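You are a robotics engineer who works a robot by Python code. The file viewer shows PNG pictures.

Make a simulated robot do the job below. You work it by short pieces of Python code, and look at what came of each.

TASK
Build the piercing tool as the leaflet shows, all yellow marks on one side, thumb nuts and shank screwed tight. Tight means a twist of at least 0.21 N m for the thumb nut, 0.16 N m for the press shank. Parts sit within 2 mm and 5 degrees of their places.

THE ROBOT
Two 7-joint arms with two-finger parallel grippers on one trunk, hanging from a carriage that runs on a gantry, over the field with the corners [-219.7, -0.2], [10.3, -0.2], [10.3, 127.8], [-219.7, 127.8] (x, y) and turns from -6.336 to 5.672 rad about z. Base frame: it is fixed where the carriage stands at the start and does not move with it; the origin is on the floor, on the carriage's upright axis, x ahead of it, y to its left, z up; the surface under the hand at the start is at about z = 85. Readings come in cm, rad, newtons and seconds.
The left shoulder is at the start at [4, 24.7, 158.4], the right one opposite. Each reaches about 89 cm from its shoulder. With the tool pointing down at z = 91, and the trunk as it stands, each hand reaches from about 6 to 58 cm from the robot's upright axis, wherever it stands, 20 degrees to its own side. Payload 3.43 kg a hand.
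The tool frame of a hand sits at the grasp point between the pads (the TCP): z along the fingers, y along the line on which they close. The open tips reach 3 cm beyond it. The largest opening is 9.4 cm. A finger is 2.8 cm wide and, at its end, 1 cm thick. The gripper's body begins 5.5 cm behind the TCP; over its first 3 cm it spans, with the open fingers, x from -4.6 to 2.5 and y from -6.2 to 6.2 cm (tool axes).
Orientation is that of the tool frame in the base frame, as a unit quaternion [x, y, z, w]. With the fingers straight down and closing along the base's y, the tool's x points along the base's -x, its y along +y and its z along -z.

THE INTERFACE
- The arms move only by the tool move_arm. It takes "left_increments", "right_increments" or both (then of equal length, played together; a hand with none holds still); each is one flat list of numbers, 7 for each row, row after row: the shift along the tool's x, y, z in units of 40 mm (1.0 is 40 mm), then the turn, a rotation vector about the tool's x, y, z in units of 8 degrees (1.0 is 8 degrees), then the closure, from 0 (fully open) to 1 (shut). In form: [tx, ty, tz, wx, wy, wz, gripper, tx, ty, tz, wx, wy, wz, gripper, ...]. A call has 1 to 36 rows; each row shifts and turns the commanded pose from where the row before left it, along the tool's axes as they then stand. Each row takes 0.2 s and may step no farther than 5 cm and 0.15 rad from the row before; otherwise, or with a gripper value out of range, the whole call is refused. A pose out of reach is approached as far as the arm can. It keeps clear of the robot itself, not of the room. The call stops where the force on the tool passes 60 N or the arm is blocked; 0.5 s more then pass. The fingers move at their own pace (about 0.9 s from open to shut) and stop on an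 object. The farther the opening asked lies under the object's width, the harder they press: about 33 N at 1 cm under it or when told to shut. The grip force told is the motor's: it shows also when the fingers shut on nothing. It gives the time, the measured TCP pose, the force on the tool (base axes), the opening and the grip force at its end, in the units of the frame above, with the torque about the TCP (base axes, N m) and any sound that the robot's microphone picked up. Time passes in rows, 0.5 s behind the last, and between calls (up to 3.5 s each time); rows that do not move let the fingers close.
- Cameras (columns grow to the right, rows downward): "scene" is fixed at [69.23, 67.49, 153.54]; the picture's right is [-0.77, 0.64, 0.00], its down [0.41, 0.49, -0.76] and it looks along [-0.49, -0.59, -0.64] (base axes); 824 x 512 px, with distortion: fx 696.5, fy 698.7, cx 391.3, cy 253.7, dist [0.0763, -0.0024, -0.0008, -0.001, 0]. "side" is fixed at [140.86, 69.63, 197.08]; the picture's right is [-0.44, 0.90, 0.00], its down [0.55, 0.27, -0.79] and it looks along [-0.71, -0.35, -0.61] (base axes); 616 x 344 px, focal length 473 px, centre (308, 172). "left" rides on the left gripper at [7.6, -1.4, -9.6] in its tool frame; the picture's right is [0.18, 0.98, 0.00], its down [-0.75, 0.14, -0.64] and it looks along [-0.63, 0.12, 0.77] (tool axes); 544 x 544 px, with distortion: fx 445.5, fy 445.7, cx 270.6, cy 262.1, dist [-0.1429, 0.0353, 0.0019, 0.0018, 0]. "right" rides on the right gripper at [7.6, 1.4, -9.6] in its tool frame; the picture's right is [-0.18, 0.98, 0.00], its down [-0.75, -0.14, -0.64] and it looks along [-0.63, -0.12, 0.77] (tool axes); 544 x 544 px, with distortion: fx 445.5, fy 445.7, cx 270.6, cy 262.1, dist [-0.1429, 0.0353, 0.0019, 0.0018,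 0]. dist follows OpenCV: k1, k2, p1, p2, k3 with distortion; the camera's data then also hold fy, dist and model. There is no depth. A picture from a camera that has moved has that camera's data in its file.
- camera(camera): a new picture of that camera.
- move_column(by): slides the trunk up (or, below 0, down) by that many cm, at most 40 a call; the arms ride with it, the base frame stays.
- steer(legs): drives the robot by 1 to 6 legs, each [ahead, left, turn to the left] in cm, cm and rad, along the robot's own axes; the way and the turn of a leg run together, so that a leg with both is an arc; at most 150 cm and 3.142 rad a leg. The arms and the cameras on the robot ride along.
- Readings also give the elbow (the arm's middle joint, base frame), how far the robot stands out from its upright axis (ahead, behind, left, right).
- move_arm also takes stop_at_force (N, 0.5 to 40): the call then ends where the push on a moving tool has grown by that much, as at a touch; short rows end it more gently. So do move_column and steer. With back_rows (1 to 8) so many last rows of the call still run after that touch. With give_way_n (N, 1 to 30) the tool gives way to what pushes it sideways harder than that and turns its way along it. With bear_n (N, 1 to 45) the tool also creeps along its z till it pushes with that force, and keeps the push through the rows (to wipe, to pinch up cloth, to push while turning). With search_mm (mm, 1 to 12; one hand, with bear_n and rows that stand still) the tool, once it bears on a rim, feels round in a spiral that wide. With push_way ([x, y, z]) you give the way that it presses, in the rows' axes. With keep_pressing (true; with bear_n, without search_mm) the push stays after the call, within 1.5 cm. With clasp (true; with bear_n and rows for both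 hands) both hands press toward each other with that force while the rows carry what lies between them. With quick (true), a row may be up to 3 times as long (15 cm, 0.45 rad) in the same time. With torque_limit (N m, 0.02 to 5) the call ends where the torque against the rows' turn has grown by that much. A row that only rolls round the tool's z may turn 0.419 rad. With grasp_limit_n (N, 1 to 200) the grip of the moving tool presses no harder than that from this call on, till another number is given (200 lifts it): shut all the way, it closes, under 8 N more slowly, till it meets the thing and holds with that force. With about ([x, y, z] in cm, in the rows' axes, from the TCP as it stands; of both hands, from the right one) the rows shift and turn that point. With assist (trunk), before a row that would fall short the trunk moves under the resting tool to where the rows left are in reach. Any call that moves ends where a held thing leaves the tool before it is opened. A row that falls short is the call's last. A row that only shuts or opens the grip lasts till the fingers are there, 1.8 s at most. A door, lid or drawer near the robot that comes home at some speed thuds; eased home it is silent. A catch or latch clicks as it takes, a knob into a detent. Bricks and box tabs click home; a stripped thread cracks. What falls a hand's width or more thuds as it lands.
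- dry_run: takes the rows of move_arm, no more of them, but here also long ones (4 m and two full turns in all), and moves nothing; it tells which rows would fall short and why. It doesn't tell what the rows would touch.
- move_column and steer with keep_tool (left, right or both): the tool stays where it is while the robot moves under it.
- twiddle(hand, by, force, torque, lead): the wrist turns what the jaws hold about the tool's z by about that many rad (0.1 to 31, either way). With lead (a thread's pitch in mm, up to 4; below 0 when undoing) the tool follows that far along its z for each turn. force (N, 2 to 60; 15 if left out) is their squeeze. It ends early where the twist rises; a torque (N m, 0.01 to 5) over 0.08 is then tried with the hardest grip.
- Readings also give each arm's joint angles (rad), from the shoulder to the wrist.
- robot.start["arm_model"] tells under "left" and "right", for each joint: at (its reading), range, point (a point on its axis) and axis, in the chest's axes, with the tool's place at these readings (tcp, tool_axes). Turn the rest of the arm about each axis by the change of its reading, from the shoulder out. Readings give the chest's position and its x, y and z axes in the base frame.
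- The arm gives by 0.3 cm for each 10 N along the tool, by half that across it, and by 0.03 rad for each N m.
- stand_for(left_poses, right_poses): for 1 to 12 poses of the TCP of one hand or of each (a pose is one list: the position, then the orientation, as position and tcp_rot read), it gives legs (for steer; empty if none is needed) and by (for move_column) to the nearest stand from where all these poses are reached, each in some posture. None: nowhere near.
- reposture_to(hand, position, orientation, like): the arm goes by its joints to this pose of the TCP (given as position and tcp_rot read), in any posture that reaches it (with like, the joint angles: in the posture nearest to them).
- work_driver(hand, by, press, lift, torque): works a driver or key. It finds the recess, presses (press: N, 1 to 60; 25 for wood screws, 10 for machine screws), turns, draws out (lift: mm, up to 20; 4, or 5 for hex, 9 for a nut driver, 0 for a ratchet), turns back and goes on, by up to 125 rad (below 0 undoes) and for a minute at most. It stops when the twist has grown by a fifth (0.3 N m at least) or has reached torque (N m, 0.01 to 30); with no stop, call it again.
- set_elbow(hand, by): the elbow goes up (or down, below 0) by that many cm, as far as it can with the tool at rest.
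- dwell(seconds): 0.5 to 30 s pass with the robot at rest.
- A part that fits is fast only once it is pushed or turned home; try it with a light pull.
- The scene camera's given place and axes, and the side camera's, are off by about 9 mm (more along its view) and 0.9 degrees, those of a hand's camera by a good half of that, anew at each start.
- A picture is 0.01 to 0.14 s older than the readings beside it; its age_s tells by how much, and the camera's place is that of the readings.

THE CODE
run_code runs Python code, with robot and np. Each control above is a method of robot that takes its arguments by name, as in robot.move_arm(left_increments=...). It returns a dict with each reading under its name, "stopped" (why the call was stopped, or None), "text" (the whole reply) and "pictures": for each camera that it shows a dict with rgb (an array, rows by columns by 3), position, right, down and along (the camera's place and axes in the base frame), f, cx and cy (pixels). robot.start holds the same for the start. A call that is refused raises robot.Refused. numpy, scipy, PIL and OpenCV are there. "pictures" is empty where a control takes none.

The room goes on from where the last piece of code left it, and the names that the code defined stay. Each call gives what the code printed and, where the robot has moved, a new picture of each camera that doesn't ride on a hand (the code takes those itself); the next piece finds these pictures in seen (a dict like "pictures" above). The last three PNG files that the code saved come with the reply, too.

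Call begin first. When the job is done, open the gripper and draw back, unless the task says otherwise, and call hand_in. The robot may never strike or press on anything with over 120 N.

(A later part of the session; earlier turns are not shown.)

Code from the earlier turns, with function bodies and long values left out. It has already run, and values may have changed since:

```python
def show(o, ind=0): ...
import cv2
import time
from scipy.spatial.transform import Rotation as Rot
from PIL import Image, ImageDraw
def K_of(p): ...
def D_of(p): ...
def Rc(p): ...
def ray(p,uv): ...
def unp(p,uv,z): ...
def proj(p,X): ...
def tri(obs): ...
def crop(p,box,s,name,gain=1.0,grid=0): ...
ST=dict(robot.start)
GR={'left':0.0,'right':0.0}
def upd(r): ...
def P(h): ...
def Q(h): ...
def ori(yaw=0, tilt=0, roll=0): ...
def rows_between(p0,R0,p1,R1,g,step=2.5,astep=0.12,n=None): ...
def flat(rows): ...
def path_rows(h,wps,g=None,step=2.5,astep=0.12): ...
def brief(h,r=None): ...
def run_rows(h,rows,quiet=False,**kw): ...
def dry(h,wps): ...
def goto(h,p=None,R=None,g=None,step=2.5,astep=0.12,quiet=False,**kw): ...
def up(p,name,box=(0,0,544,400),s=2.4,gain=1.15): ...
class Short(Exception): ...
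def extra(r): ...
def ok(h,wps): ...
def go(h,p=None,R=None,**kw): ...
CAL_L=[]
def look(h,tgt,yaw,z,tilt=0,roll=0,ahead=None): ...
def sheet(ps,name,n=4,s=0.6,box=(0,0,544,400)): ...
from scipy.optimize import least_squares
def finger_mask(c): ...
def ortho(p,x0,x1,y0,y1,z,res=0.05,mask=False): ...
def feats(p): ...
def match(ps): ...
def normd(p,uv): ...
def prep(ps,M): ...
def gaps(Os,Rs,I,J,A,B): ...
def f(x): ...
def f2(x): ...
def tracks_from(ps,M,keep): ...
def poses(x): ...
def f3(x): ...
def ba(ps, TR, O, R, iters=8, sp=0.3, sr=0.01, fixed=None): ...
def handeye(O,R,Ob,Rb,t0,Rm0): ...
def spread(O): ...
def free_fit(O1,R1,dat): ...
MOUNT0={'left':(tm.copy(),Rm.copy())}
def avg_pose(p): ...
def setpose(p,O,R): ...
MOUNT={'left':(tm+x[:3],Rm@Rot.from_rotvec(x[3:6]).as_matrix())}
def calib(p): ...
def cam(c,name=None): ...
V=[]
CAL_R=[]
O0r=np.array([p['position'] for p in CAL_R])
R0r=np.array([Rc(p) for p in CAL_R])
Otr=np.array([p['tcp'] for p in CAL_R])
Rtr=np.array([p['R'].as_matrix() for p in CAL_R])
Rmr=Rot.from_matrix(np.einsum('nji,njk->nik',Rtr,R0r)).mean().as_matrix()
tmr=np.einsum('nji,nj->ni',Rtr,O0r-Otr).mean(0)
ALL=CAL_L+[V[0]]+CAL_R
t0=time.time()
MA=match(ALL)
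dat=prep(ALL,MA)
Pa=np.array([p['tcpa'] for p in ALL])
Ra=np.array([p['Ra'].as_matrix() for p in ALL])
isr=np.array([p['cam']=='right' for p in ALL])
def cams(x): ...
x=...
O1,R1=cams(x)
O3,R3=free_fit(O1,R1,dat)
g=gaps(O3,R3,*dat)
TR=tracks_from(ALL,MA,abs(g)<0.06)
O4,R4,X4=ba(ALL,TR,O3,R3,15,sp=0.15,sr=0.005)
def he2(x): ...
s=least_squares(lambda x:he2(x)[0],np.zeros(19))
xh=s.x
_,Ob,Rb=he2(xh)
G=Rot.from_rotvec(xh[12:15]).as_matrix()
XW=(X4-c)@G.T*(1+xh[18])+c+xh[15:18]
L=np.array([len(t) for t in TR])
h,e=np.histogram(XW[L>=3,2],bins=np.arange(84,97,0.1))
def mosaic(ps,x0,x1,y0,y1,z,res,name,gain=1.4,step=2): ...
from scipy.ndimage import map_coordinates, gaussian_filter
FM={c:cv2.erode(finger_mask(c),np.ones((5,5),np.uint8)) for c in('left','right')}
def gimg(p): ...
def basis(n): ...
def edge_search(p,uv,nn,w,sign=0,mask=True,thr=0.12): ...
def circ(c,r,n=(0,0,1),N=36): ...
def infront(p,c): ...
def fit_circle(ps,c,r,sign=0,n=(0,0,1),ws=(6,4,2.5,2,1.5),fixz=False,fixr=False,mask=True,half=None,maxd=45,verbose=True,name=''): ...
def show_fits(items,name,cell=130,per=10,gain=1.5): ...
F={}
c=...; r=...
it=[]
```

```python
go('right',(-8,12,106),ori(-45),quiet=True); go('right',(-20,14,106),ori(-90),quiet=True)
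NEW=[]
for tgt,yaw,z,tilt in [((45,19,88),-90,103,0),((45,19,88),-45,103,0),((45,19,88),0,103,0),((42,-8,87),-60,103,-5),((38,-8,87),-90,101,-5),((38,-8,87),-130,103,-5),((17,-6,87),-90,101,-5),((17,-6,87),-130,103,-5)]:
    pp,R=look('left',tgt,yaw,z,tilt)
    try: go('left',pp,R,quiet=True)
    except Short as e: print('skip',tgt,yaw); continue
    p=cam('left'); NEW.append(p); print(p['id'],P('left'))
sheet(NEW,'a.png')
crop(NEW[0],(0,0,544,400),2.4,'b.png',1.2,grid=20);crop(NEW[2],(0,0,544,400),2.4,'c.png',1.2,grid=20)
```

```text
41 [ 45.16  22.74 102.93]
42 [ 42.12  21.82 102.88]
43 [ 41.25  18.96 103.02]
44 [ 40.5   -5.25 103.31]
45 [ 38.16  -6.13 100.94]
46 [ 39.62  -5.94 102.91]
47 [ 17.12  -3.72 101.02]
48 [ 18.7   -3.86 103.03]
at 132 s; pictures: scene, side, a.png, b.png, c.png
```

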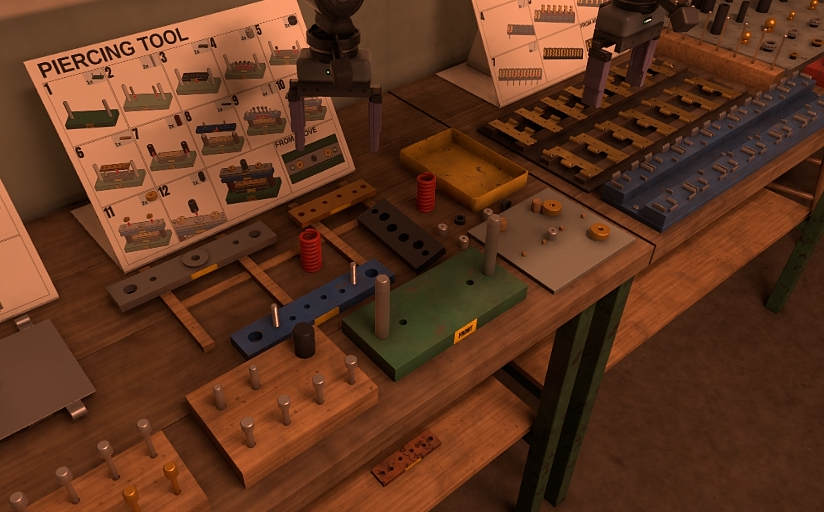

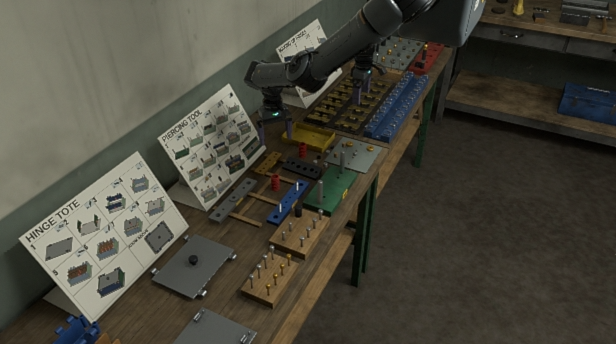

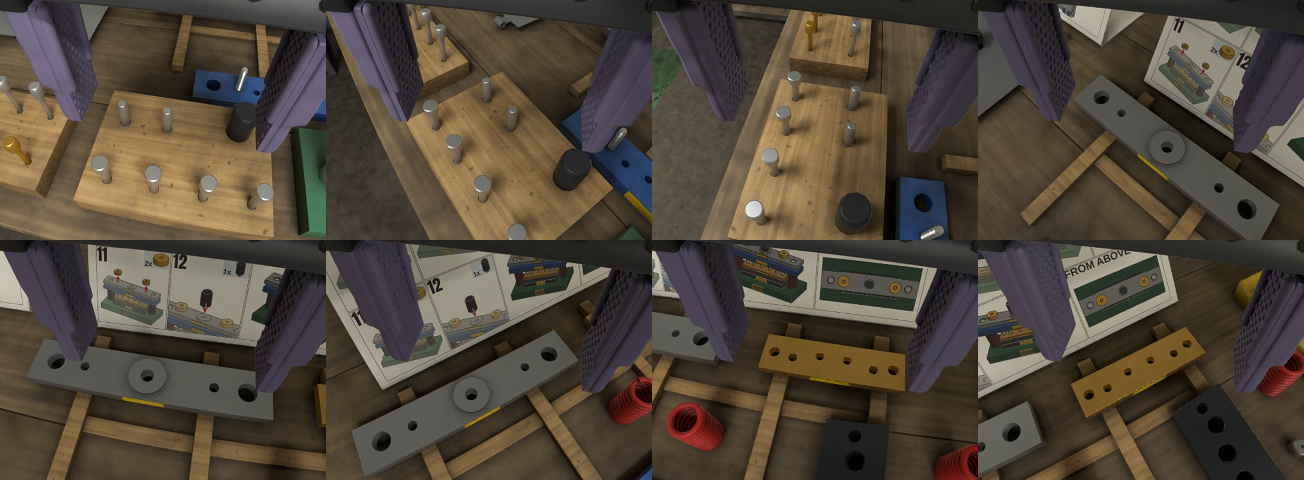

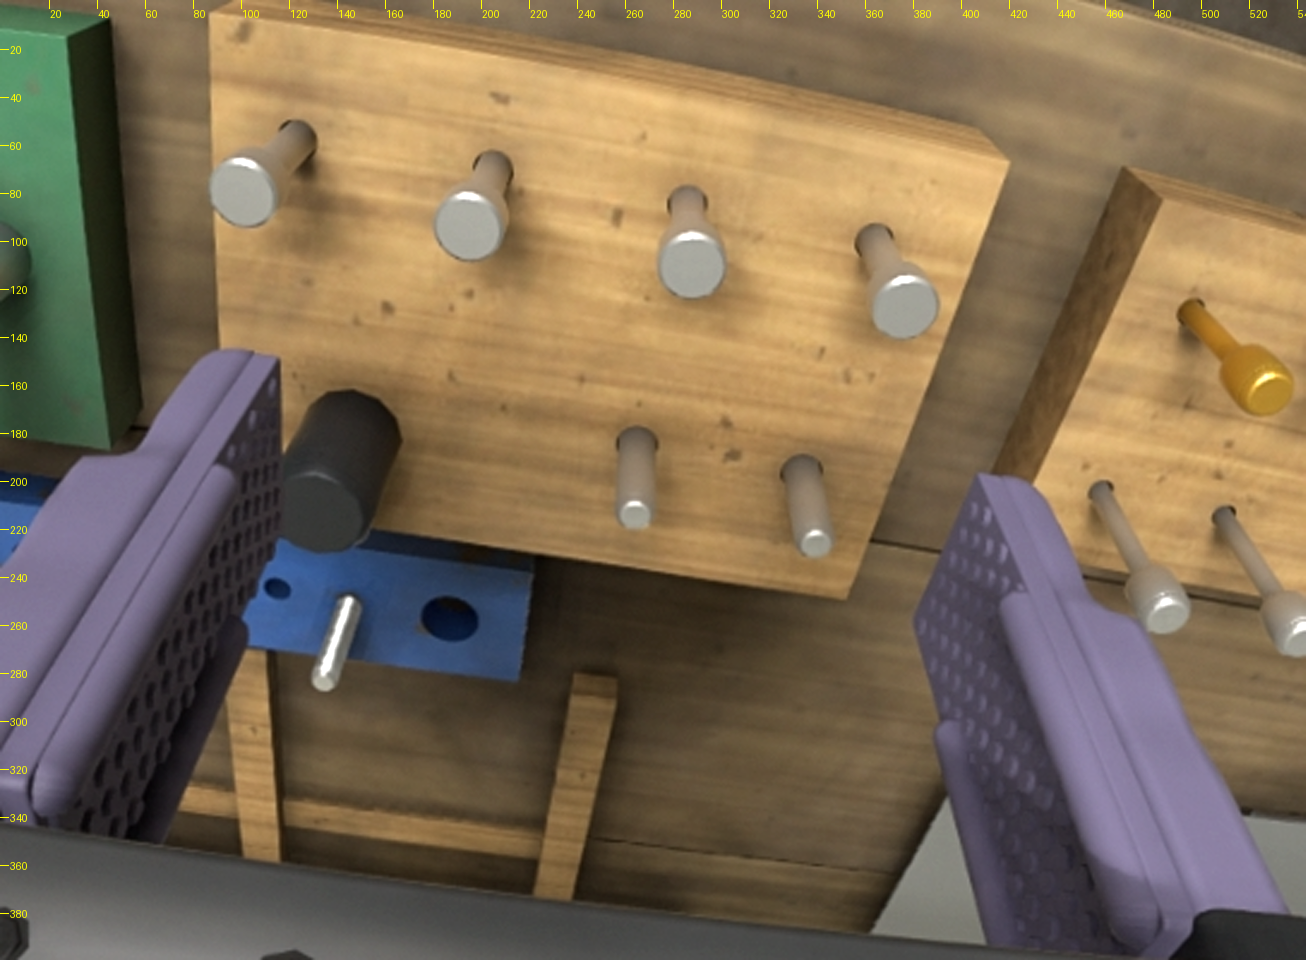

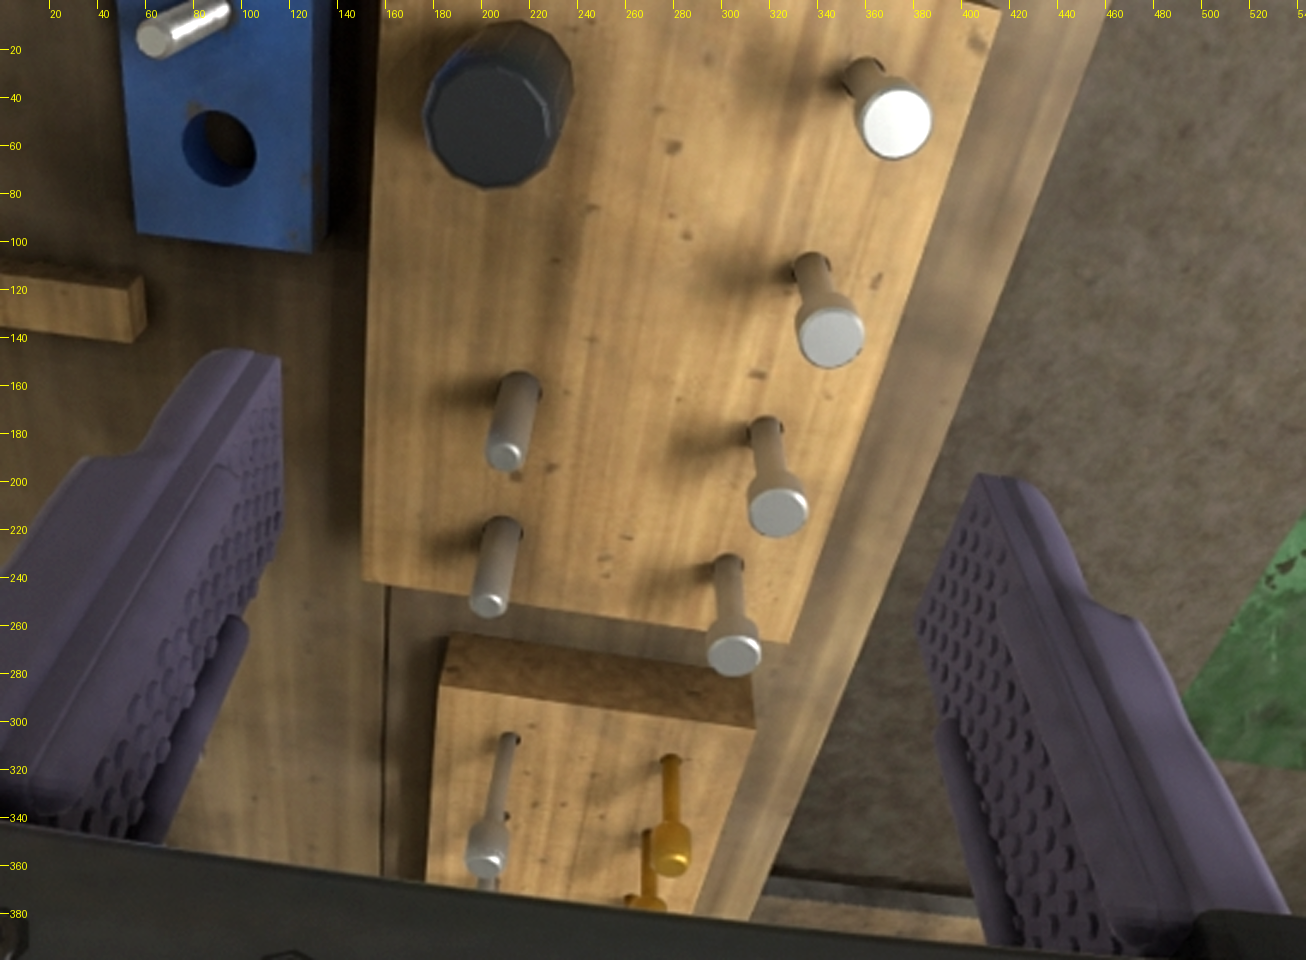

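```python
for p in NEW: feats(p)
ALL=ALL+NEW
MA=match(ALL);dat=prep(ALL,MA)
O1=np.array([p['position'] for p in ALL]);R1=np.array([Rc(p) for p in ALL])
g=gaps(O1,R1,*dat);nn_=len(ALL)-len(NEW)
isn=(dat[0]>=nn_)|(dat[1]>=nn_)
TR=tracks_from(ALL,MA,abs(g)<np.where(isn,0.15,0.06))
O4,R4,X4=ba(ALL,TR,O1,R1,10,sp=0.08,sr=0.003)
g=gaps(O4,R4,*dat);TR=tracks_from(ALL,MA,abs(g)<0.05)
O4,R4,X4=ba(ALL,TR,O4,R4,10,sp=0.08,sr=0.003)
Pa=np.array([p['tcpa'] for p in ALL]);Ra=np.array([p['Ra'].as_matrix() for p in ALL]);isr=np.array([p['cam']=='right' for p in ALL])
s=least_squares(lambda x:he2(x)[0],np.zeros(19));xh=s.x;r=he2(xh)[0].reshape(-1,6);r=np.c_[r[:,:3]*0.05,np.degrees(r[:,3:]*0.0015)]
print(xh,r.std(0));print(r[-8:])
_,Ob,Rb=he2(xh)
MOUNT['left']=(MOUNT['left'][0]+xh[:3],MOUNT['left'][1]@Rot.from_rotvec(xh[3:6]).as_matrix())
MOUNT['right']=(MOUNT['right'][0]+xh[6:9],MOUNT['right'][1]@Rot.from_rotvec(xh[9:12]).as_matrix())
for p,o,R in zip(ALL,Ob,Rb): setpose(p,o,R)
G=Rot.from_rotvec(xh[12:15]).as_matrix();c=O4.mean(0);XW=(X4-c)@G.T*(1+xh[18])+c+xh[15:18]
a,b=NEW[0],NEW[2]
INI={}
for nm,u,v in [('pu0',(101,80),(372,50)),('pu1',(195,94),(345,140)),('pu2',(287,110),(323,212)),('pu3',(376,127),(305,272)),('dw0',(264,213),(209.5,189)),('dw1',(339,225),(202.5,251)),('shank',(133,211),(202,52)),('stud1',(134,284),(63,17)),('dwb0',(264,184),(216,162)),('blockc',(352,249),(150,241))]:
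    X,e=tri([(a,u),(b,v)]);INI[nm]=X;print(nm,X,np.round(e,3))
for nm,r,sg in [('pu0',0.62,0),('pu1',.62,0),('pu2',.62,0),('pu3',.62,0),('dw0',.33,0),('dw1',.33,0),('shank',1.15,1)]:
    F[nm]=fit_circle(ALL,INI[nm],r,sg,name=nm,ws=(2.5,2,1.5))
for nm,c,r,sg in [('gr0',(31.2,-8.9,87.6),0.9,1),('gr1',(50.4,-8.9,87.6),0.9,1),('gs0',(34.4,-8.9,87.6),0.45,1),('gs1',(47.2,-8.9,87.6),0.45,1),('gc',(40.8,-8.8,88),0.55,1)]:
    F[nm]=fit_circle(ALL,c,r,sg,name=nm,ws=(8,6,4,2,1.5))
for nm in ['gh0','gh1','bl0','bl1','bp0','bp1','bp2','bp3','or0','or1','op0','op1','op2','op3']: F[nm]=fit_circle(ALL,F[nm]['c'],F[nm]['r'],1,name=nm,ws=(2.5,1.5))
def check(names,k=3,per=9,name='a.png'):
    it=[]
    for nm in names:
        f_=F[nm];u=sorted(f_['used'],key=lambda p:np.linalg.norm(p['position']-f_['c']))
        for p in (u*k)[:k]: it.append((p,[circ(f_['c'],f_['r'],f_['n'])]))
    show_fits(it,name,per=per)
check(['pu0','pu1','pu2','pu3','dw0','dw1','shank','gr0','gr1','gs0','gs1','gc'])
```

```text
BA median px 0.16876919150821984
BA median px 0.15215911231631013
[-0.002 -0.006  0.017  0.    -0.     0.    -0.009  0.007  0.016  0.    -0.     0.     0.    -0.    -0.     0.    -0.001 -0.016 -0.   ] [0.044 0.035 0.053 0.059 0.094 0.053]
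[[-0.037  0.001  0.053  0.029 -0.113 -0.019]
 [ 0.089  0.024 -0.006  0.018 -0.023  0.054]
 [ 0.007  0.005  0.042 -0.099  0.113  0.057]
 [-0.063 -0.044 -0.013  0.023 -0.049  0.019]
 [-0.03   0.055 -0.046 -0.068 -0.013 -0.023]
 [ 0.04   0.048 -0.005 -0.066  0.07  -0.047]
 [-0.055 -0.019 -0.081 -0.067  0.085 -0.003]
 [-0.002 -0.017  0.074  0.008  0.042 -0.122]]
pu0 [37.302 23.219 91.969] [0.005 0.005]
pu1 [41.83  23.218 91.964] [0.014 0.014]
pu2 [46.294 23.205 91.938] [0.01 0.01]
pu3 [50.814 23.219 91.964] [0.022 0.022]
dw0 [46.319 16.725 91.375] [0.016 0.016]
dw1 [50.821 16.72  91.377] [0.024 0.024]
shank [38.853 15.665 91.661] [0.053 0.053]
stud1 [38.507  8.589 90.357] [0.014 0.014]
dwb0 [46.28  16.742 88.119] [0.039 0.039]
blockc [53.344 12.705 88.042] [0.015 0.015]
pu0 c [37.311 23.265 92.032] dia 1.351 views 8 med 0.020
pu1 c [41.816 23.249 92.039] dia 1.383 views 8 med 0.017
pu2 c [46.319 23.235 92.05 ] dia 1.400 views 7 med 0.011
pu3 c [50.832 23.237 92.032] dia 1.402 views 5 med 0.012
dw0 c [46.315 16.763 91.517] dia 0.769 views 7 med 0.014
dw1 c [50.839 16.751 91.478] dia 0.797 views 5 med 0.017
shank c [38.811 15.763 91.794] dia 2.535 views 9 med 0.023
gr0 c [31.174 -8.799 87.53 ] dia 1.826 views 7 med 0.009
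gr1 c [50.402 -8.831 87.539] dia 1.834 views 3 med 0.008
gs0 c [34.372 -8.802 87.527] dia 0.909 views 5 med 0.007
gs1 c [47.197 -8.829 87.539] dia 0.916 views 3 med 0.007
gc c [40.789 -8.83  87.916] dia 1.232 views 4 med 0.007
gh0 c [13.717 19.267 87.62 ] dia 1.035 views 12 med 0.013
gh1 c [25.912 19.251 87.609] dia 1.032 views 12 med 0.011
bl0 c [22.501  8.339 86.722] dia 1.825 views 19 med 0.010
bl1 c [41.707  8.596 86.722] dia 1.826 views 9 med 0.009
bp0 c [27.995  8.717 86.722] dia 0.816 views 15 med 0.011
bp1 c [30.703  8.152 86.725] dia 0.815 views 13 med 0.010
bp2 c [33.506  8.191 86.721] dia 0.814 views 15 med 0.013
bp3 c [36.201  8.833 86.72 ] dia 0.810 views 11 med 0.011
or0 c [10.675 -8.718 87.354] dia 1.019 views 6 med 0.018
or1 c [22.877 -8.765 87.324] dia 1.033 views 8 med 0.014
op0 c [12.681 -8.423 87.361] dia 0.838 views 7 med 0.014
op1 c [15.374 -9.032 87.346] dia 0.832 views 10 med 0.015
op2 c [18.174 -9.043 87.338] dia 0.829 views 9 med 0.012
op3 c [20.877 -8.452 87.332] dia 0.836 views 8 med 0.013
at 132 s; pictures: a.png
```

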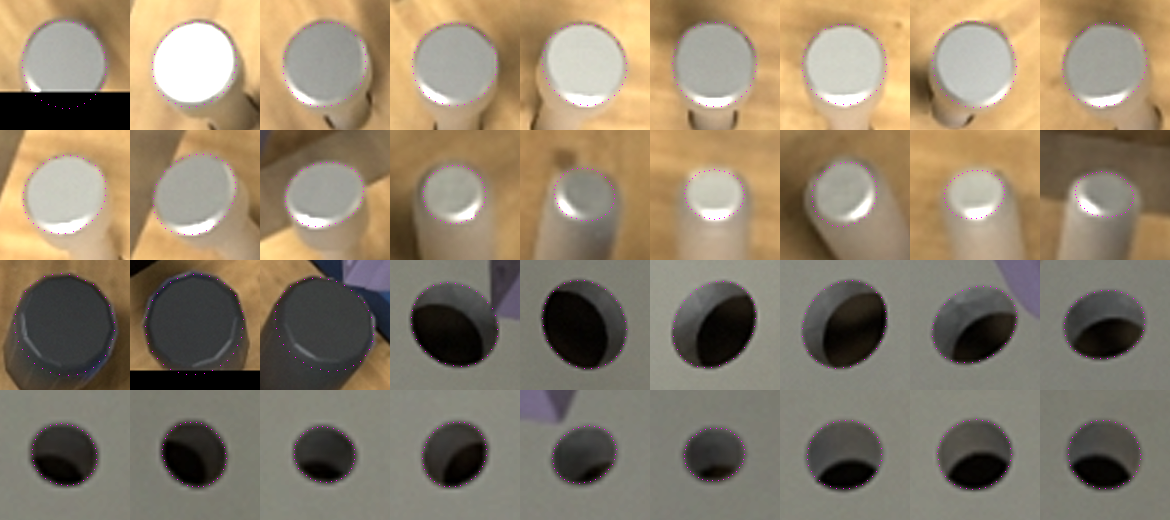

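```python
def grip(h,w=None,g=None,n=1,**kw):
    if g is None: g=float(np.clip(1-w/9.4,0,1))
    return run_rows(h,[[0,0,0,0,0,0,g]]*n,**kw)
def toolcam(p):
    t,Rm=MOUNT[p['cam']];q=dict(p);setpose(q,t,Rm);return q
def unp_axis(p,uv,ax,val):
    d=ray(p,uv)[0];o=p['position'];return o+d*(val-o[ax])/d[ax]
go('left',(40,18,104),ori(-90))
p1=cam('left');w1=ST['left_grip_width']
grip('left',3.0);p2=cam('left');w2=ST['left_grip_width']
grip('left',g=1.0,n=2);p3=cam('left');w3=ST['left_grip_width']
def draw_tool(p,w,name,box,s=4):
    q=toolcam(p);I=crop(p,box,s,None,1.4,grid=20);d=ImageDraw.Draw(I)
    for sy in(-1,1):
        C=np.array([[1.4,sy*w/2,0],[1.4,sy*w/2,3],[-1.4,sy*w/2,3],[-1.4,sy*w/2,0]])
        uv=(proj(q,C)-box[:2]+0.5)*s;d.line([tuple(u) for u in uv],fill=(0,255,0))
    I.save(name)
draw_tool(p1,w1,'a.png',np.array([60,100,480,380]),3);draw_tool(p2,w2,'b.png',np.array([130,110,410,380]),3.5);draw_tool(p3,w3,'c.png',np.array([130,110,410,380]),3.5)
print(w1,w2,w3)
```

```text
left t 135.5 pos [ 39.86  17.95 103.93] rot(deg) [ -0.13  -0.25 -89.68] F [0.1, -0.5, -0.2] T [-0.05, 0.02, 0.01] w 9.42 gf 0.2 stop: None
left t 136.9 pos [ 39.85  17.94 103.92] rot(deg) [  0.    -0.13 -89.84] F [-0.4, 0.5, 0.0] T [-0.03, 0.02, 0.02] w 2.98 gf 0.0 stop: None
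left t 138.1 pos [ 39.85  17.94 103.91] rot(deg) [  0.    -0.13 -89.84] F [0.7, 0.7, 0.0] T [0.04, 0.01, -0.03] w 0.02 gf 25.6 stop: None
9.42 2.98 0.02
at 138 s; pictures: scene, side, a.png, b.png, c.png
```

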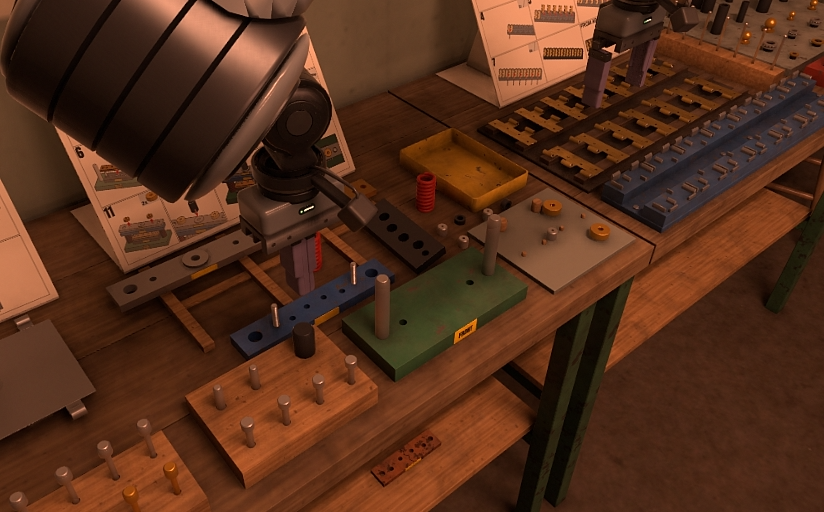

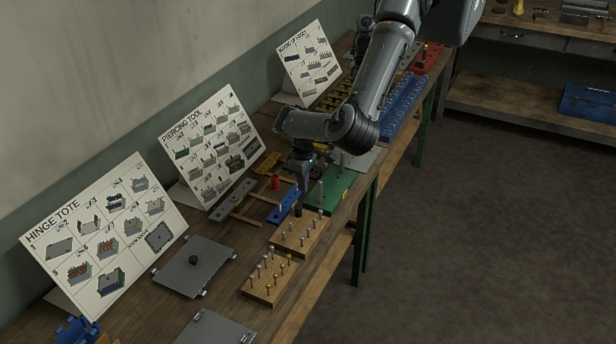

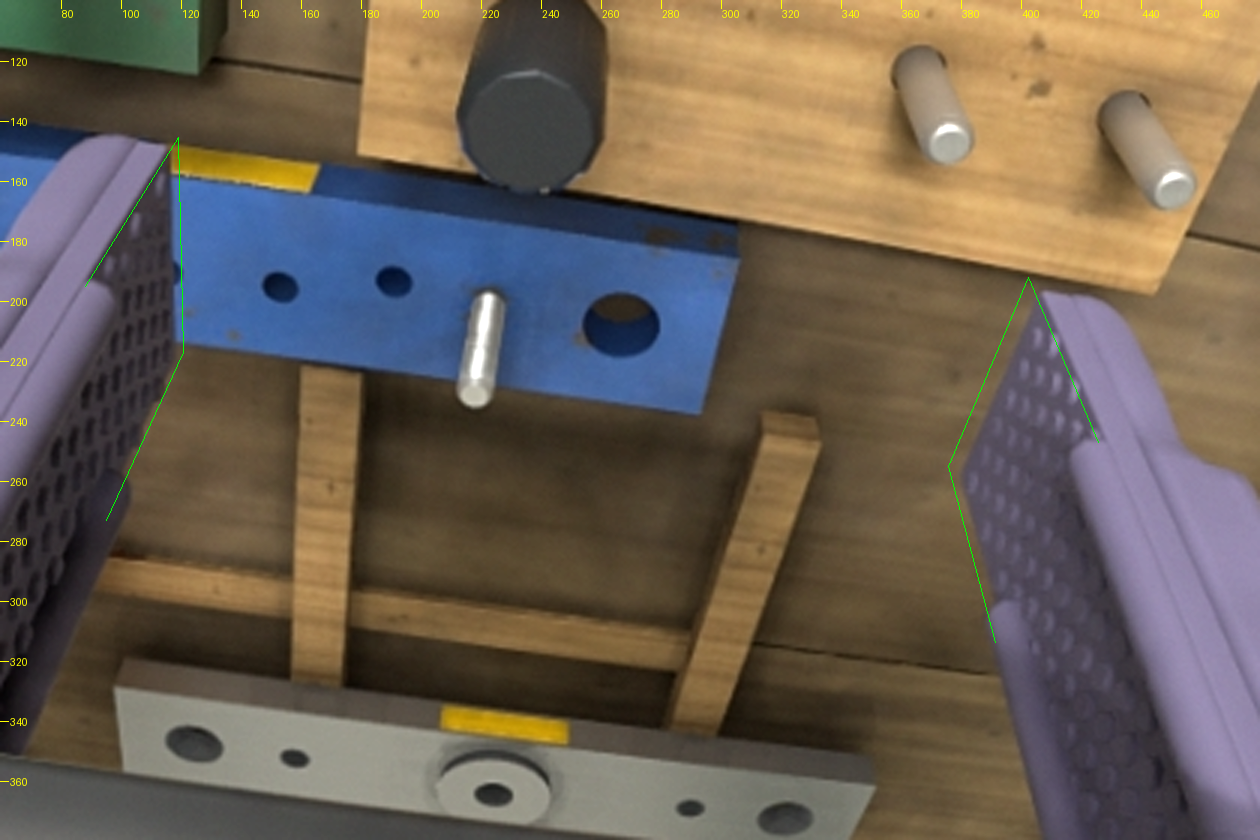

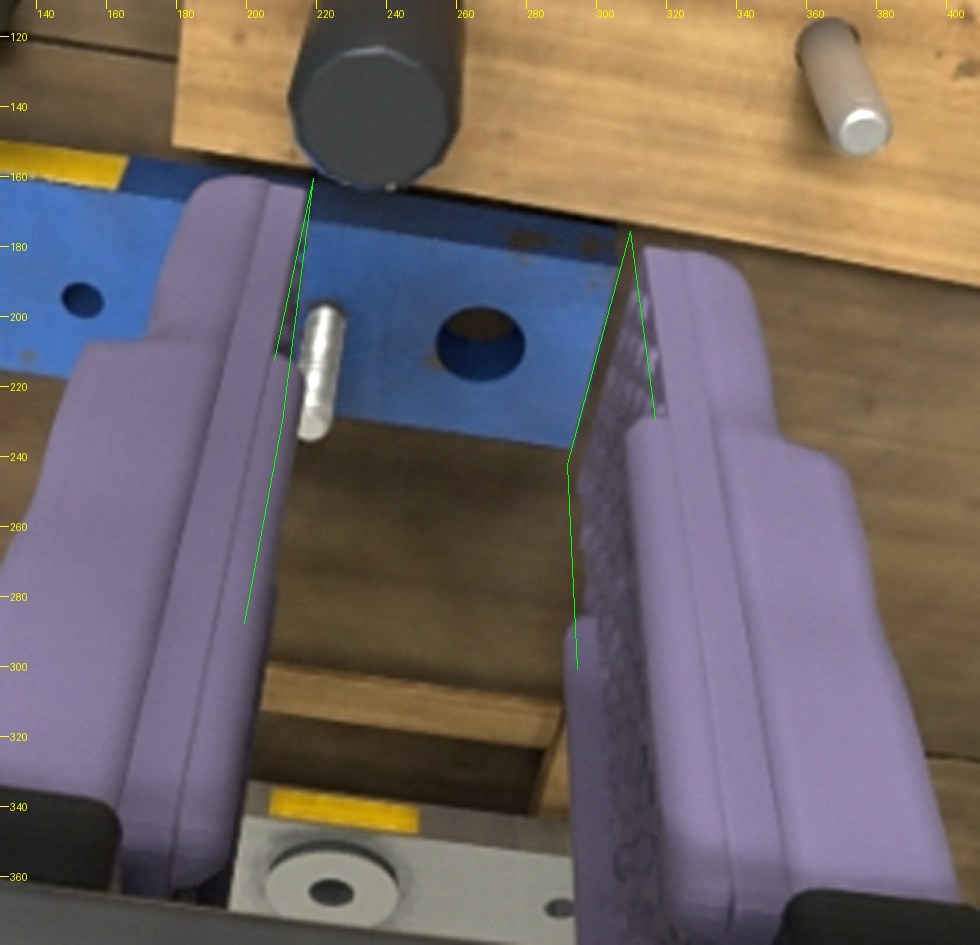

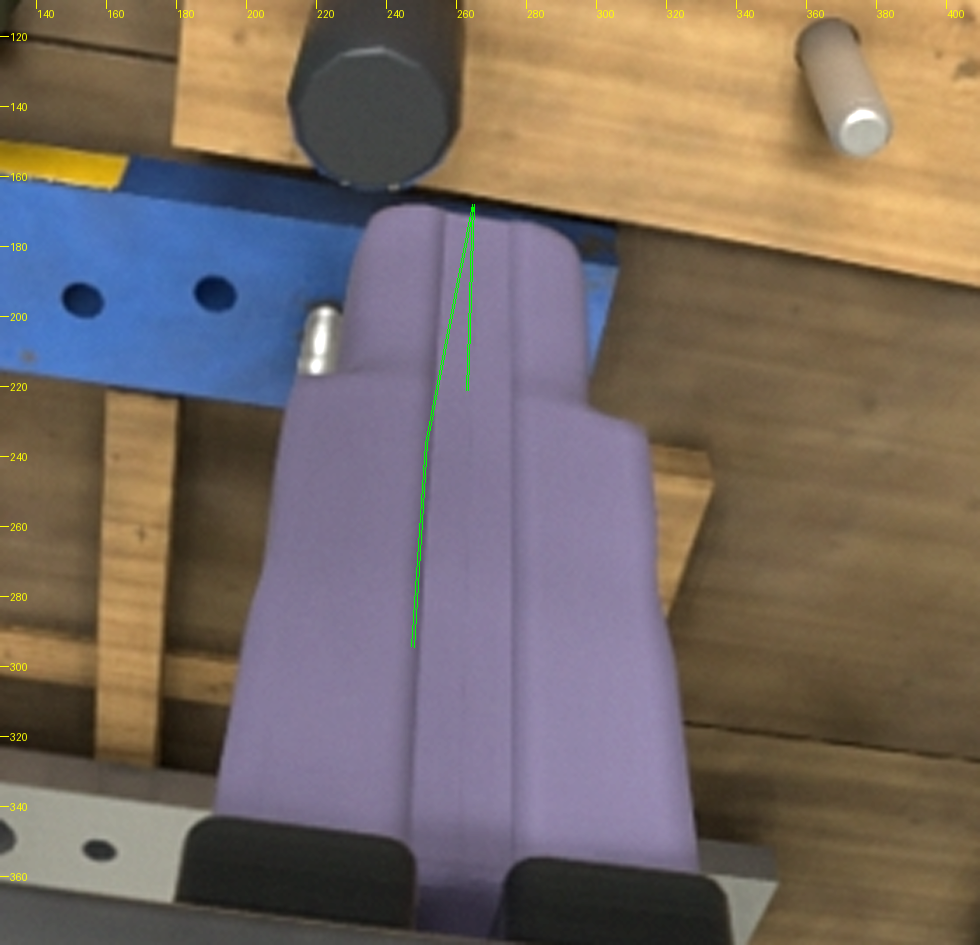

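```python
q=toolcam(p1)
def ftri(uv1,uv2,dy):
    a=dict(q);b=dict(q);b['position']=q['position']+np.array([0,dy,0]);return tri([(a,uv1),(b,uv2)])
print(ftri((116,148),(216.5,163),-3.22),ftri((407,197),(314,180.5),3.22))
MAPX=[];MAPD=[];MAPI=[]
def add_map(ps,TR,XW):
    for t,X in zip(TR,XW):
        O=np.array([ps[a[0]]['position'] for a in t]);d=X-O;d/=np.linalg.norm(d,axis=1,keepdims=True)
        if np.degrees(np.arccos(np.clip((d@d.T).min(),-1,1)))<12 or not 85<X[2]<89: continue
        e=max(np.linalg.norm(proj(ps[a[0]],X)-ps[a[0]]['ft'][1][a[1]]) for a in t)
        if e>0.9: continue
        MAPX.append(X)
        for a in t: MAPD.append(ps[a[0]]['ft'][2][a[1]]);MAPI.append(len(MAPX)-1)
add_map(ALL,TR,XW);print(len(MAPX),len(MAPD))
def tool_from_cam(p):
    t,Rm=MOUNT[p['cam']];R=Rot.from_matrix(Rc(p)@Rm.T);return p['position']-R.apply(t),R
def localize(p,extra_pts=None,verbose=True):
    calib(p);feats(p)
    X=np.array(MAPX);D=np.array(MAPD);I=np.array(MAPI)
    c=(X-p['position'])@Rc(p);vis=(c[:,2]>3)&(np.hypot(c[:,0],c[:,1])<0.95*c[:,2])
    uv=np.full((len(X),2),-999.);uv[vis]=proj(p,X[vis])
    k=vis[I];D=D[k];I=I[k]
    fu=p['ft'][1];de=p['ft'][2]
    d=np.sqrt(np.maximum((de**2).sum(1)[:,None]+(D**2).sum(1)[None]-2*de@D.T,0))
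    d[np.linalg.norm(fu[:,None]-uv[I][None],axis=2)>7]=1e4
    j=d.argmin(1);g=d[np.arange(len(d)),j]<260
    U=fu[g];W=X[I[j[g]]]
    t,Rm=MOUNT[p['cam']];P0,R0=p['tcpa'],p['Ra']
    n_=normd(p,U) if len(U) else np.zeros((0,3));n_=n_[:,:2]/n_[:,2:]
    def pose(x):
        R=Rot.from_rotvec(x[3:])*R0;return P0+x[:3]+R.apply(t),R.as_matrix()@Rm
    def res(x):
        O,R=pose(x);c=(W-O)@R;return (c[:,:2]/c[:,2:]-n_)*445
    x=np.zeros(6)
    for sc in(3,2,1,0.6,0.6):
        e=np.linalg.norm(res(x),axis=1);w=1/np.sqrt(1+(e/sc)**2)**2
        x=least_squares(lambda x:np.r_[(res(x)*w[:,None]).ravel()/0.6,x[:3]/0.05,x[3:]/0.0014],x).x
    e=np.linalg.norm(res(x),axis=1)
    setpose(p,*pose(x));p['tcpv'],p['Rv']=tool_from_cam(p);p['inl']=int((e<1).sum())
    if verbose: print('  loc',p['cam'],p['id'],'inl',p['inl'],'/',len(e),'tcp',p['tcpv'],'rot',np.degrees(tiltvec(p['Rv'])).round(2),'corr',x[:3].round(3))
    return p
def yaw_of(R):
    v=R.apply([-1,0,0]);return np.degrees(np.arctan2(v[1],v[0]))
def tiltvec(R):
    y=yaw_of(R);e=(R*ori(y).inv()).as_rotvec();return np.array([e[0],e[1],np.radians(y)])
def see(h,name=None,verbose=True): return localize(cam(h,name),verbose=verbose)
def rel(h,d,dR=None,n=None,step=2.5,R0=None,hold=0,**kw):
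    R0=Q(h) if R0 is None else R0
    rows=rows_between(np.zeros(3),R0,np.array(d,float),(dR*R0) if dR is not None else R0,GR[h],step,0.12,n)
    return run_rows(h,rows+[[0]*6+[GR[h]]]*hold,**kw)
grip('left',3.0,quiet=True)
go('left',(28,14,102),ori(-90))
a=see('left')
for d in [(0,0,0),(0.1,0,0),(0.1,0,0),(0,0.1,0),(0,0.1,0),(-0.05,-0.05,0),(-0.15,-0.15,0),(0,0,-2),(0,0,2)]:
    rel('left',d,quiet=True);b=see('left',verbose=False);print(d,b['tcpv']-a['tcpv'],P('left')-b['tcpv'],b['inl'],np.degrees(tiltvec(b['Rv'])));a=b
```

```text
(array([ 1.355, -4.774,  2.883]), [0.002901464042171533, 0.0029014640421708413]) (array([1.353, 4.85 , 2.803]), [0.0012065930189461814, 0.0012065930189453238])
1252 3827
left t 140.8 pos [ 28.2   13.89 102.09] rot(deg) [  0.    -0.13 -89.84] F [0.0, -0.8, 0.0] T [0.0, -0.01, -0.01] w 3.02 gf 0.0 stop: None
  loc left 52 inl 45 / 78 tcp [ 28.153  13.986 102.025] rot [ -0.14  -0.06 -89.83] corr [-0.072  0.069 -0.025]
(0, 0, 0) [0.043 0.003 0.018] [-0.006 -0.099  0.047] 45 [ -0.141  -0.046 -89.804]
(0.1, 0, 0) [ 0.19   0.057 -0.013] [ 0.074 -0.007  0.06 ] 45 [ -0.265  -0.063 -89.82 ]
(0.1, 0, 0) [-0.019  0.001  0.007] [ 0.072 -0.007  0.053] 48 [ -0.261  -0.045 -89.841]
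(0, 0.1, 0) [0.007 0.151 0.006] [0.085 0.062 0.098] 40 [ -0.215   0.03  -89.847]
(0, 0.1, 0) [-0.025  0.139 -0.023] [-0.009  0.002  0.011] 44 [ -0.237  -0.038 -89.815]
(-0.05, -0.05, 0) [-0.075 -0.097  0.001] [-0.024  0.14  -0.03 ] 44 [ -0.189  -0.037 -89.804]
(-0.15, -0.15, 0) [-0.097 -0.124 -0.001] [0.002 0.074 0.031] 44 [ -0.241   0.022 -89.806]
(0, 0, -2) [-0.051 -0.037 -2.079] [0.084 0.031 0.199] 34 [ -0.205  -0.063 -89.794]
(0, 0, 2) [-0.01   0.056  1.958] [0.023 0.035 0.071] 46 [ -0.24    0.024 -89.778]
at 145 s; pictures: scene, side
```

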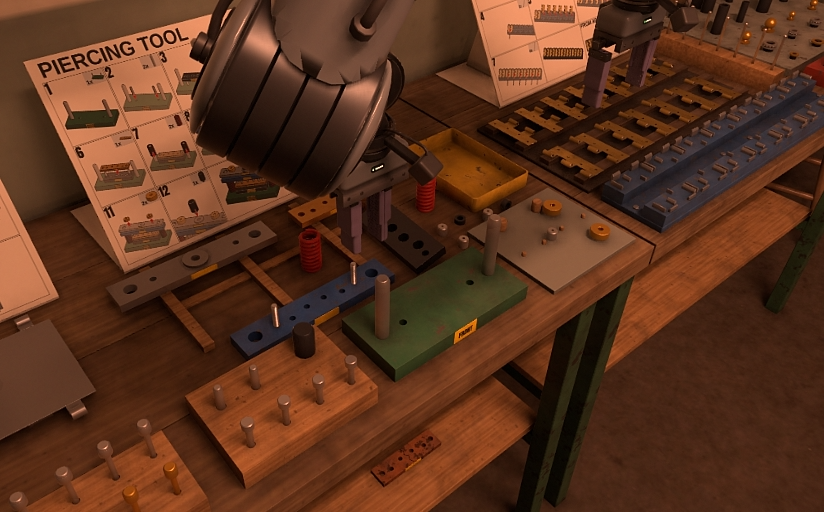

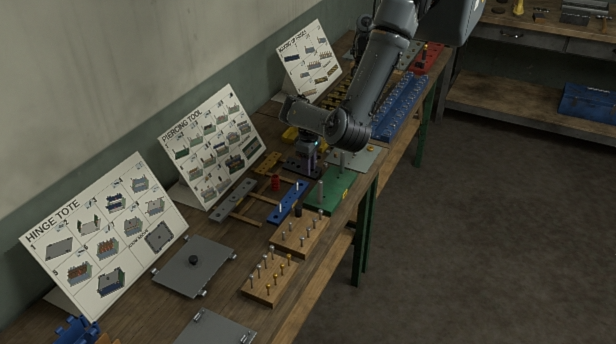

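```python
def dyn_mask(p):
    if 'mask' in p: return p['mask']
    c=p['cam'];w=p.get('w',9.4);q=toolcam(p);m=np.ones((544,544),np.uint8)*255
    for sy in(-1,1):
        for (z0,z1,ya,yb) in[(-0.2,2.95,0.02,1.15),(-3,0.3,-0.15,1.85),(-5.5,-2.5,-0.15,2.3)]:
            C=np.array([[x,sy*(w/2+y),z] for x in(-1.45,1.45) for y in(ya,yb) for z in np.linspace(z0,z1,4)])
            cc=(C-q['position'])@Rc(q);C=C[np.hypot(cc[:,0],cc[:,1])<1.15*cc[:,2]]
            if len(C)>3: cv2.fillConvexPoly(m,cv2.convexHull(np.round(proj(q,C)).astype(np.int32)),0)
    cv2.fillPoly(m,[np.array([[0,330],[544,388],[544,544],[0,544]]) if c=='left' else np.array([[544,320],[0,382],[0,544],[544,544]])],0)
    p['mask']=m;return m
_ortho=ortho
def ortho(p,x0,x1,y0,y1,z,res=0.05,mask=False):
    if not mask: return _ortho(p,x0,x1,y0,y1,z,res)
    im,m,u,v=_ortho(p,x0,x1,y0,y1,z,res,True)
    if 'w' in p: m=cv2.remap(dyn_mask(p),u,v,cv2.INTER_NEAREST)
    return im,m,u,v
_es=edge_search
def edge_search(p,uv,nn,w,sign=0,mask=True,thr=0.12):
    if 'w' not in p or not mask: return _es(p,uv,nn,w,sign,mask,thr)
    e,k,b=_es(p,uv,nn,w,sign,False,thr)
    k&=dyn_mask(p)[np.clip(e[:,1].astype(int),0,543),np.clip(e[:,0].astype(int),0,543)]>0
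    return e,k,b
_cam2=cam
def cam(c,name=None):
    p=_cam2(c,name)
    if c in MOUNT: p['w']=ST[c+'_grip_width']
    return p
TIP=2.85
def servo(h,T,R,tol=0.035,n=4,pt=(0,0,0),ztol=0.08,verbose=True):
    # bring the tool point pt to T, by the located pictures
    for i in range(n+1):
        p=see(h,verbose=False);e=np.array(T)-(p['tcpv']+p['Rv'].apply(pt));dR=R*p['Rv'].inv();ang=np.degrees(dR.magnitude())
        if verbose: print('  servo err',e.round(3),'ang',np.degrees(dR.as_rotvec()).round(2),'inl',p['inl'])
        if (np.hypot(*e[:2])<tol and abs(e[2])<ztol and ang<0.3) or i==n: return p
        if ang<0.2: dR=Rot.identity()
        d=np.array(T)-(dR*p['Rv']).apply(pt)-p['tcpv']
        rel(h,d*(1.0 if np.linalg.norm(d)>0.15 else 0.8),dR,quiet=True,R0=p['Rv'])
def zoom(p,X,name,half=70,s=6,curves=(),gain=1.4,rot=True):
    m=proj(p,np.array(X,float));n=int(2*half*s)
    A=np.array([[s,0,n/2-s*m[0]],[0,s,n/2-s*m[1]]])
    im=cv2.warpAffine(p['rgb'],A,(n,n),flags=cv2.INTER_CUBIC);im=np.clip(im*float(gain),0,255).astype(np.uint8)
    for C in curves:
        for q in np.atleast_2d(proj(p,C)): cv2.circle(im,tuple(int(round(v)) for v in (q*s+A[:,2])),1,(255,0,255),-1)
    if rot: im=im[::-1,::-1]
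    if name: Image.fromarray(im).save(name)
    return im
grip('left',2.6,quiet=True)
D0=np.array([46.315,16.755,91.42])
go('left',(D0[0],D0[1],102),ori(-90),quiet=True)
go('left',(D0[0],D0[1],95.5),ori(-90))
p=servo('left',(D0[0],D0[1],95.5),ori(-90))
zoom(p,D0,'a.png',curves=[circ(D0-[0,0,.1],0.45),circ((D0[0],D0[1],88.1),0.45)])
```

```text
left t 149.0 pos [46.36 16.74 95.53] rot(deg) [  0.38  -0.13 -90.32] F [-0.2, -0.8, -0.4] T [0.01, -0.02, -0.01] w 2.59 gf 0.0 stop: None
  servo err [-0.039 -0.014 -0.041] ang [-0.25  0.31  0.24] inl 92
  servo err [ 0.114 -0.032  0.047] ang [ 0.15 -0.06 -0.27] inl 99
  servo err [-0.024  0.012  0.052] ang [-0.42 -0.09  0.11] inl 89
  servo err [ 0.016 -0.05  -0.043] ang [ 0.35 -0.02  0.07] inl 100
  servo err [0.023 0.048 0.044] ang [-0.01  0.3   0.06] inl 98
at 151 s; pictures: scene, side, a.png
```

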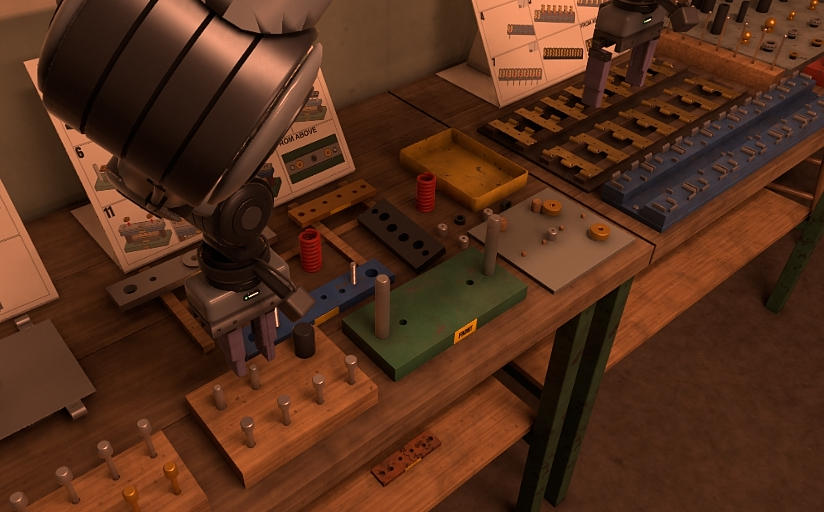

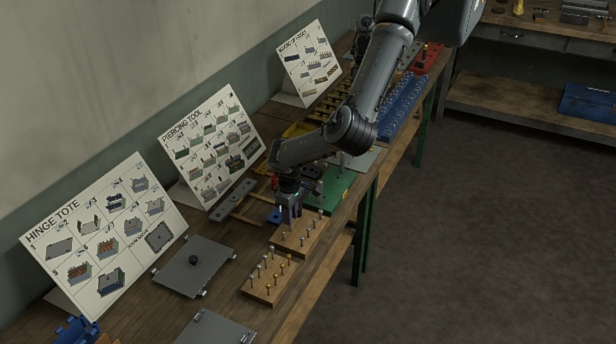

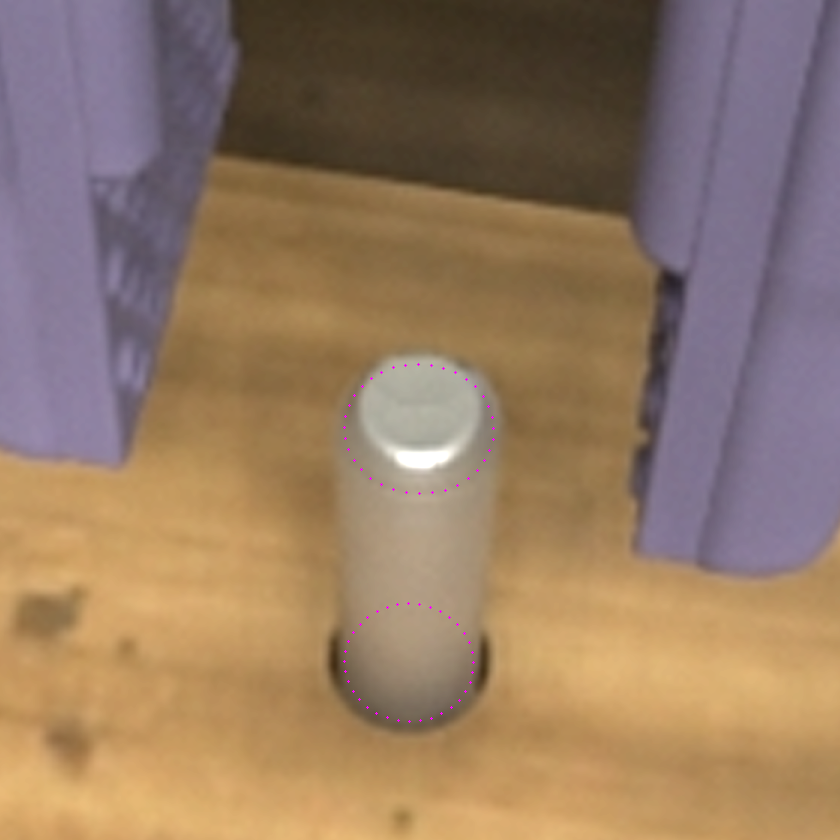

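```python
def servo(h,T,R,tol=0.04,n=4,pt=(0,0,0),ztol=0.12,atol=0.4,verbose=True):
    for i in range(n+1):
        p=see(h,verbose=False);e=np.array(T)-(p['tcpv']+p['Rv'].apply(pt));dR=R*p['Rv'].inv();ang=np.degrees(dR.magnitude())
        if verbose: print('  servo err',e.round(3),'ang',np.degrees(dR.as_rotvec()).round(2),'inl',p['inl'])
        if (np.hypot(*e[:2])<tol and abs(e[2])<ztol and ang<atol) or i==n: return p
        dR=Rot.identity() if ang<atol else Rot.from_rotvec(dR.as_rotvec()*(1-0.15/ang))
        d=np.array(T)-(dR*p['Rv']).apply(pt)-p['tcpv']
        if abs(d[2])<ztol*0.7: d[2]=0
        rel(h,d*(0.9 if np.linalg.norm(d)>0.15 else 0.7),dR,quiet=True,R0=p['Rv'])
rel('left',(0,0,-3.0),step=0.8,stop_at_force=6)
p=servo('left',(D0[0],D0[1],92.45),ori(-90),n=2)
grip('left',g=1.0,n=2)
p=see('left');pg=p
rel('left',(0,0,1.0),step=0.3,stop_at_force=15)
rel('left',(0,0,4.0),step=0.8,stop_at_force=15)
p=see('left');q=toolcam(p)
zoom(q,(0,0,3),'a.png',half=90,s=5,curves=[circ((0,0,z),0.49) for z in (1.1,)])
```

```text
left t 152.7 pos [46.24 16.77 92.5 ] rot(deg) [  0.13  -0.13 -90.08] F [-0.2, -0.7, 0.1] T [0.01, -0.02, -0.01] w 2.59 gf 0.0 stop: None
  servo err [-0.007  0.024 -0.079] ang [-0.03  0.22  0.08] inl 52
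left t 153.7 pos [46.26 16.75 92.51] rot(deg) [  0.13   0.25 -90.08] F [-0.6, 0.2, -0.2] T [0.02, 0.0, 0.05] w 0.86 gf 33.0 stop: None
  loc left 68 inl 56 / 77 tcp [46.328 16.716 92.524] rot [  0.27   0.09 -90.09] corr [0.035 0.082 0.01 ]
left t 154.8 pos [46.28 16.85 93.42] rot(deg) [  0.13   0.25 -90.08] F [0.7, -0.6, 0.1] T [0.02, -0.05, 0.01] w 0.86 gf 32.7 stop: None
left t 156.8 pos [46.42 16.79 97.54] rot(deg) [  0.13   0.25 -90.08] F [-1.2, -0.2, -0.4] T [-0.02, 0.02, 0.02] w 0.86 gf 32.8 stop: None
  loc left 69 inl 98 / 137 tcp [46.303 16.721 97.459] rot [  0.31   0.09 -90.08] corr [-0.094 -0.028 -0.065]
at 157 s; pictures: scene, side, a.png
```

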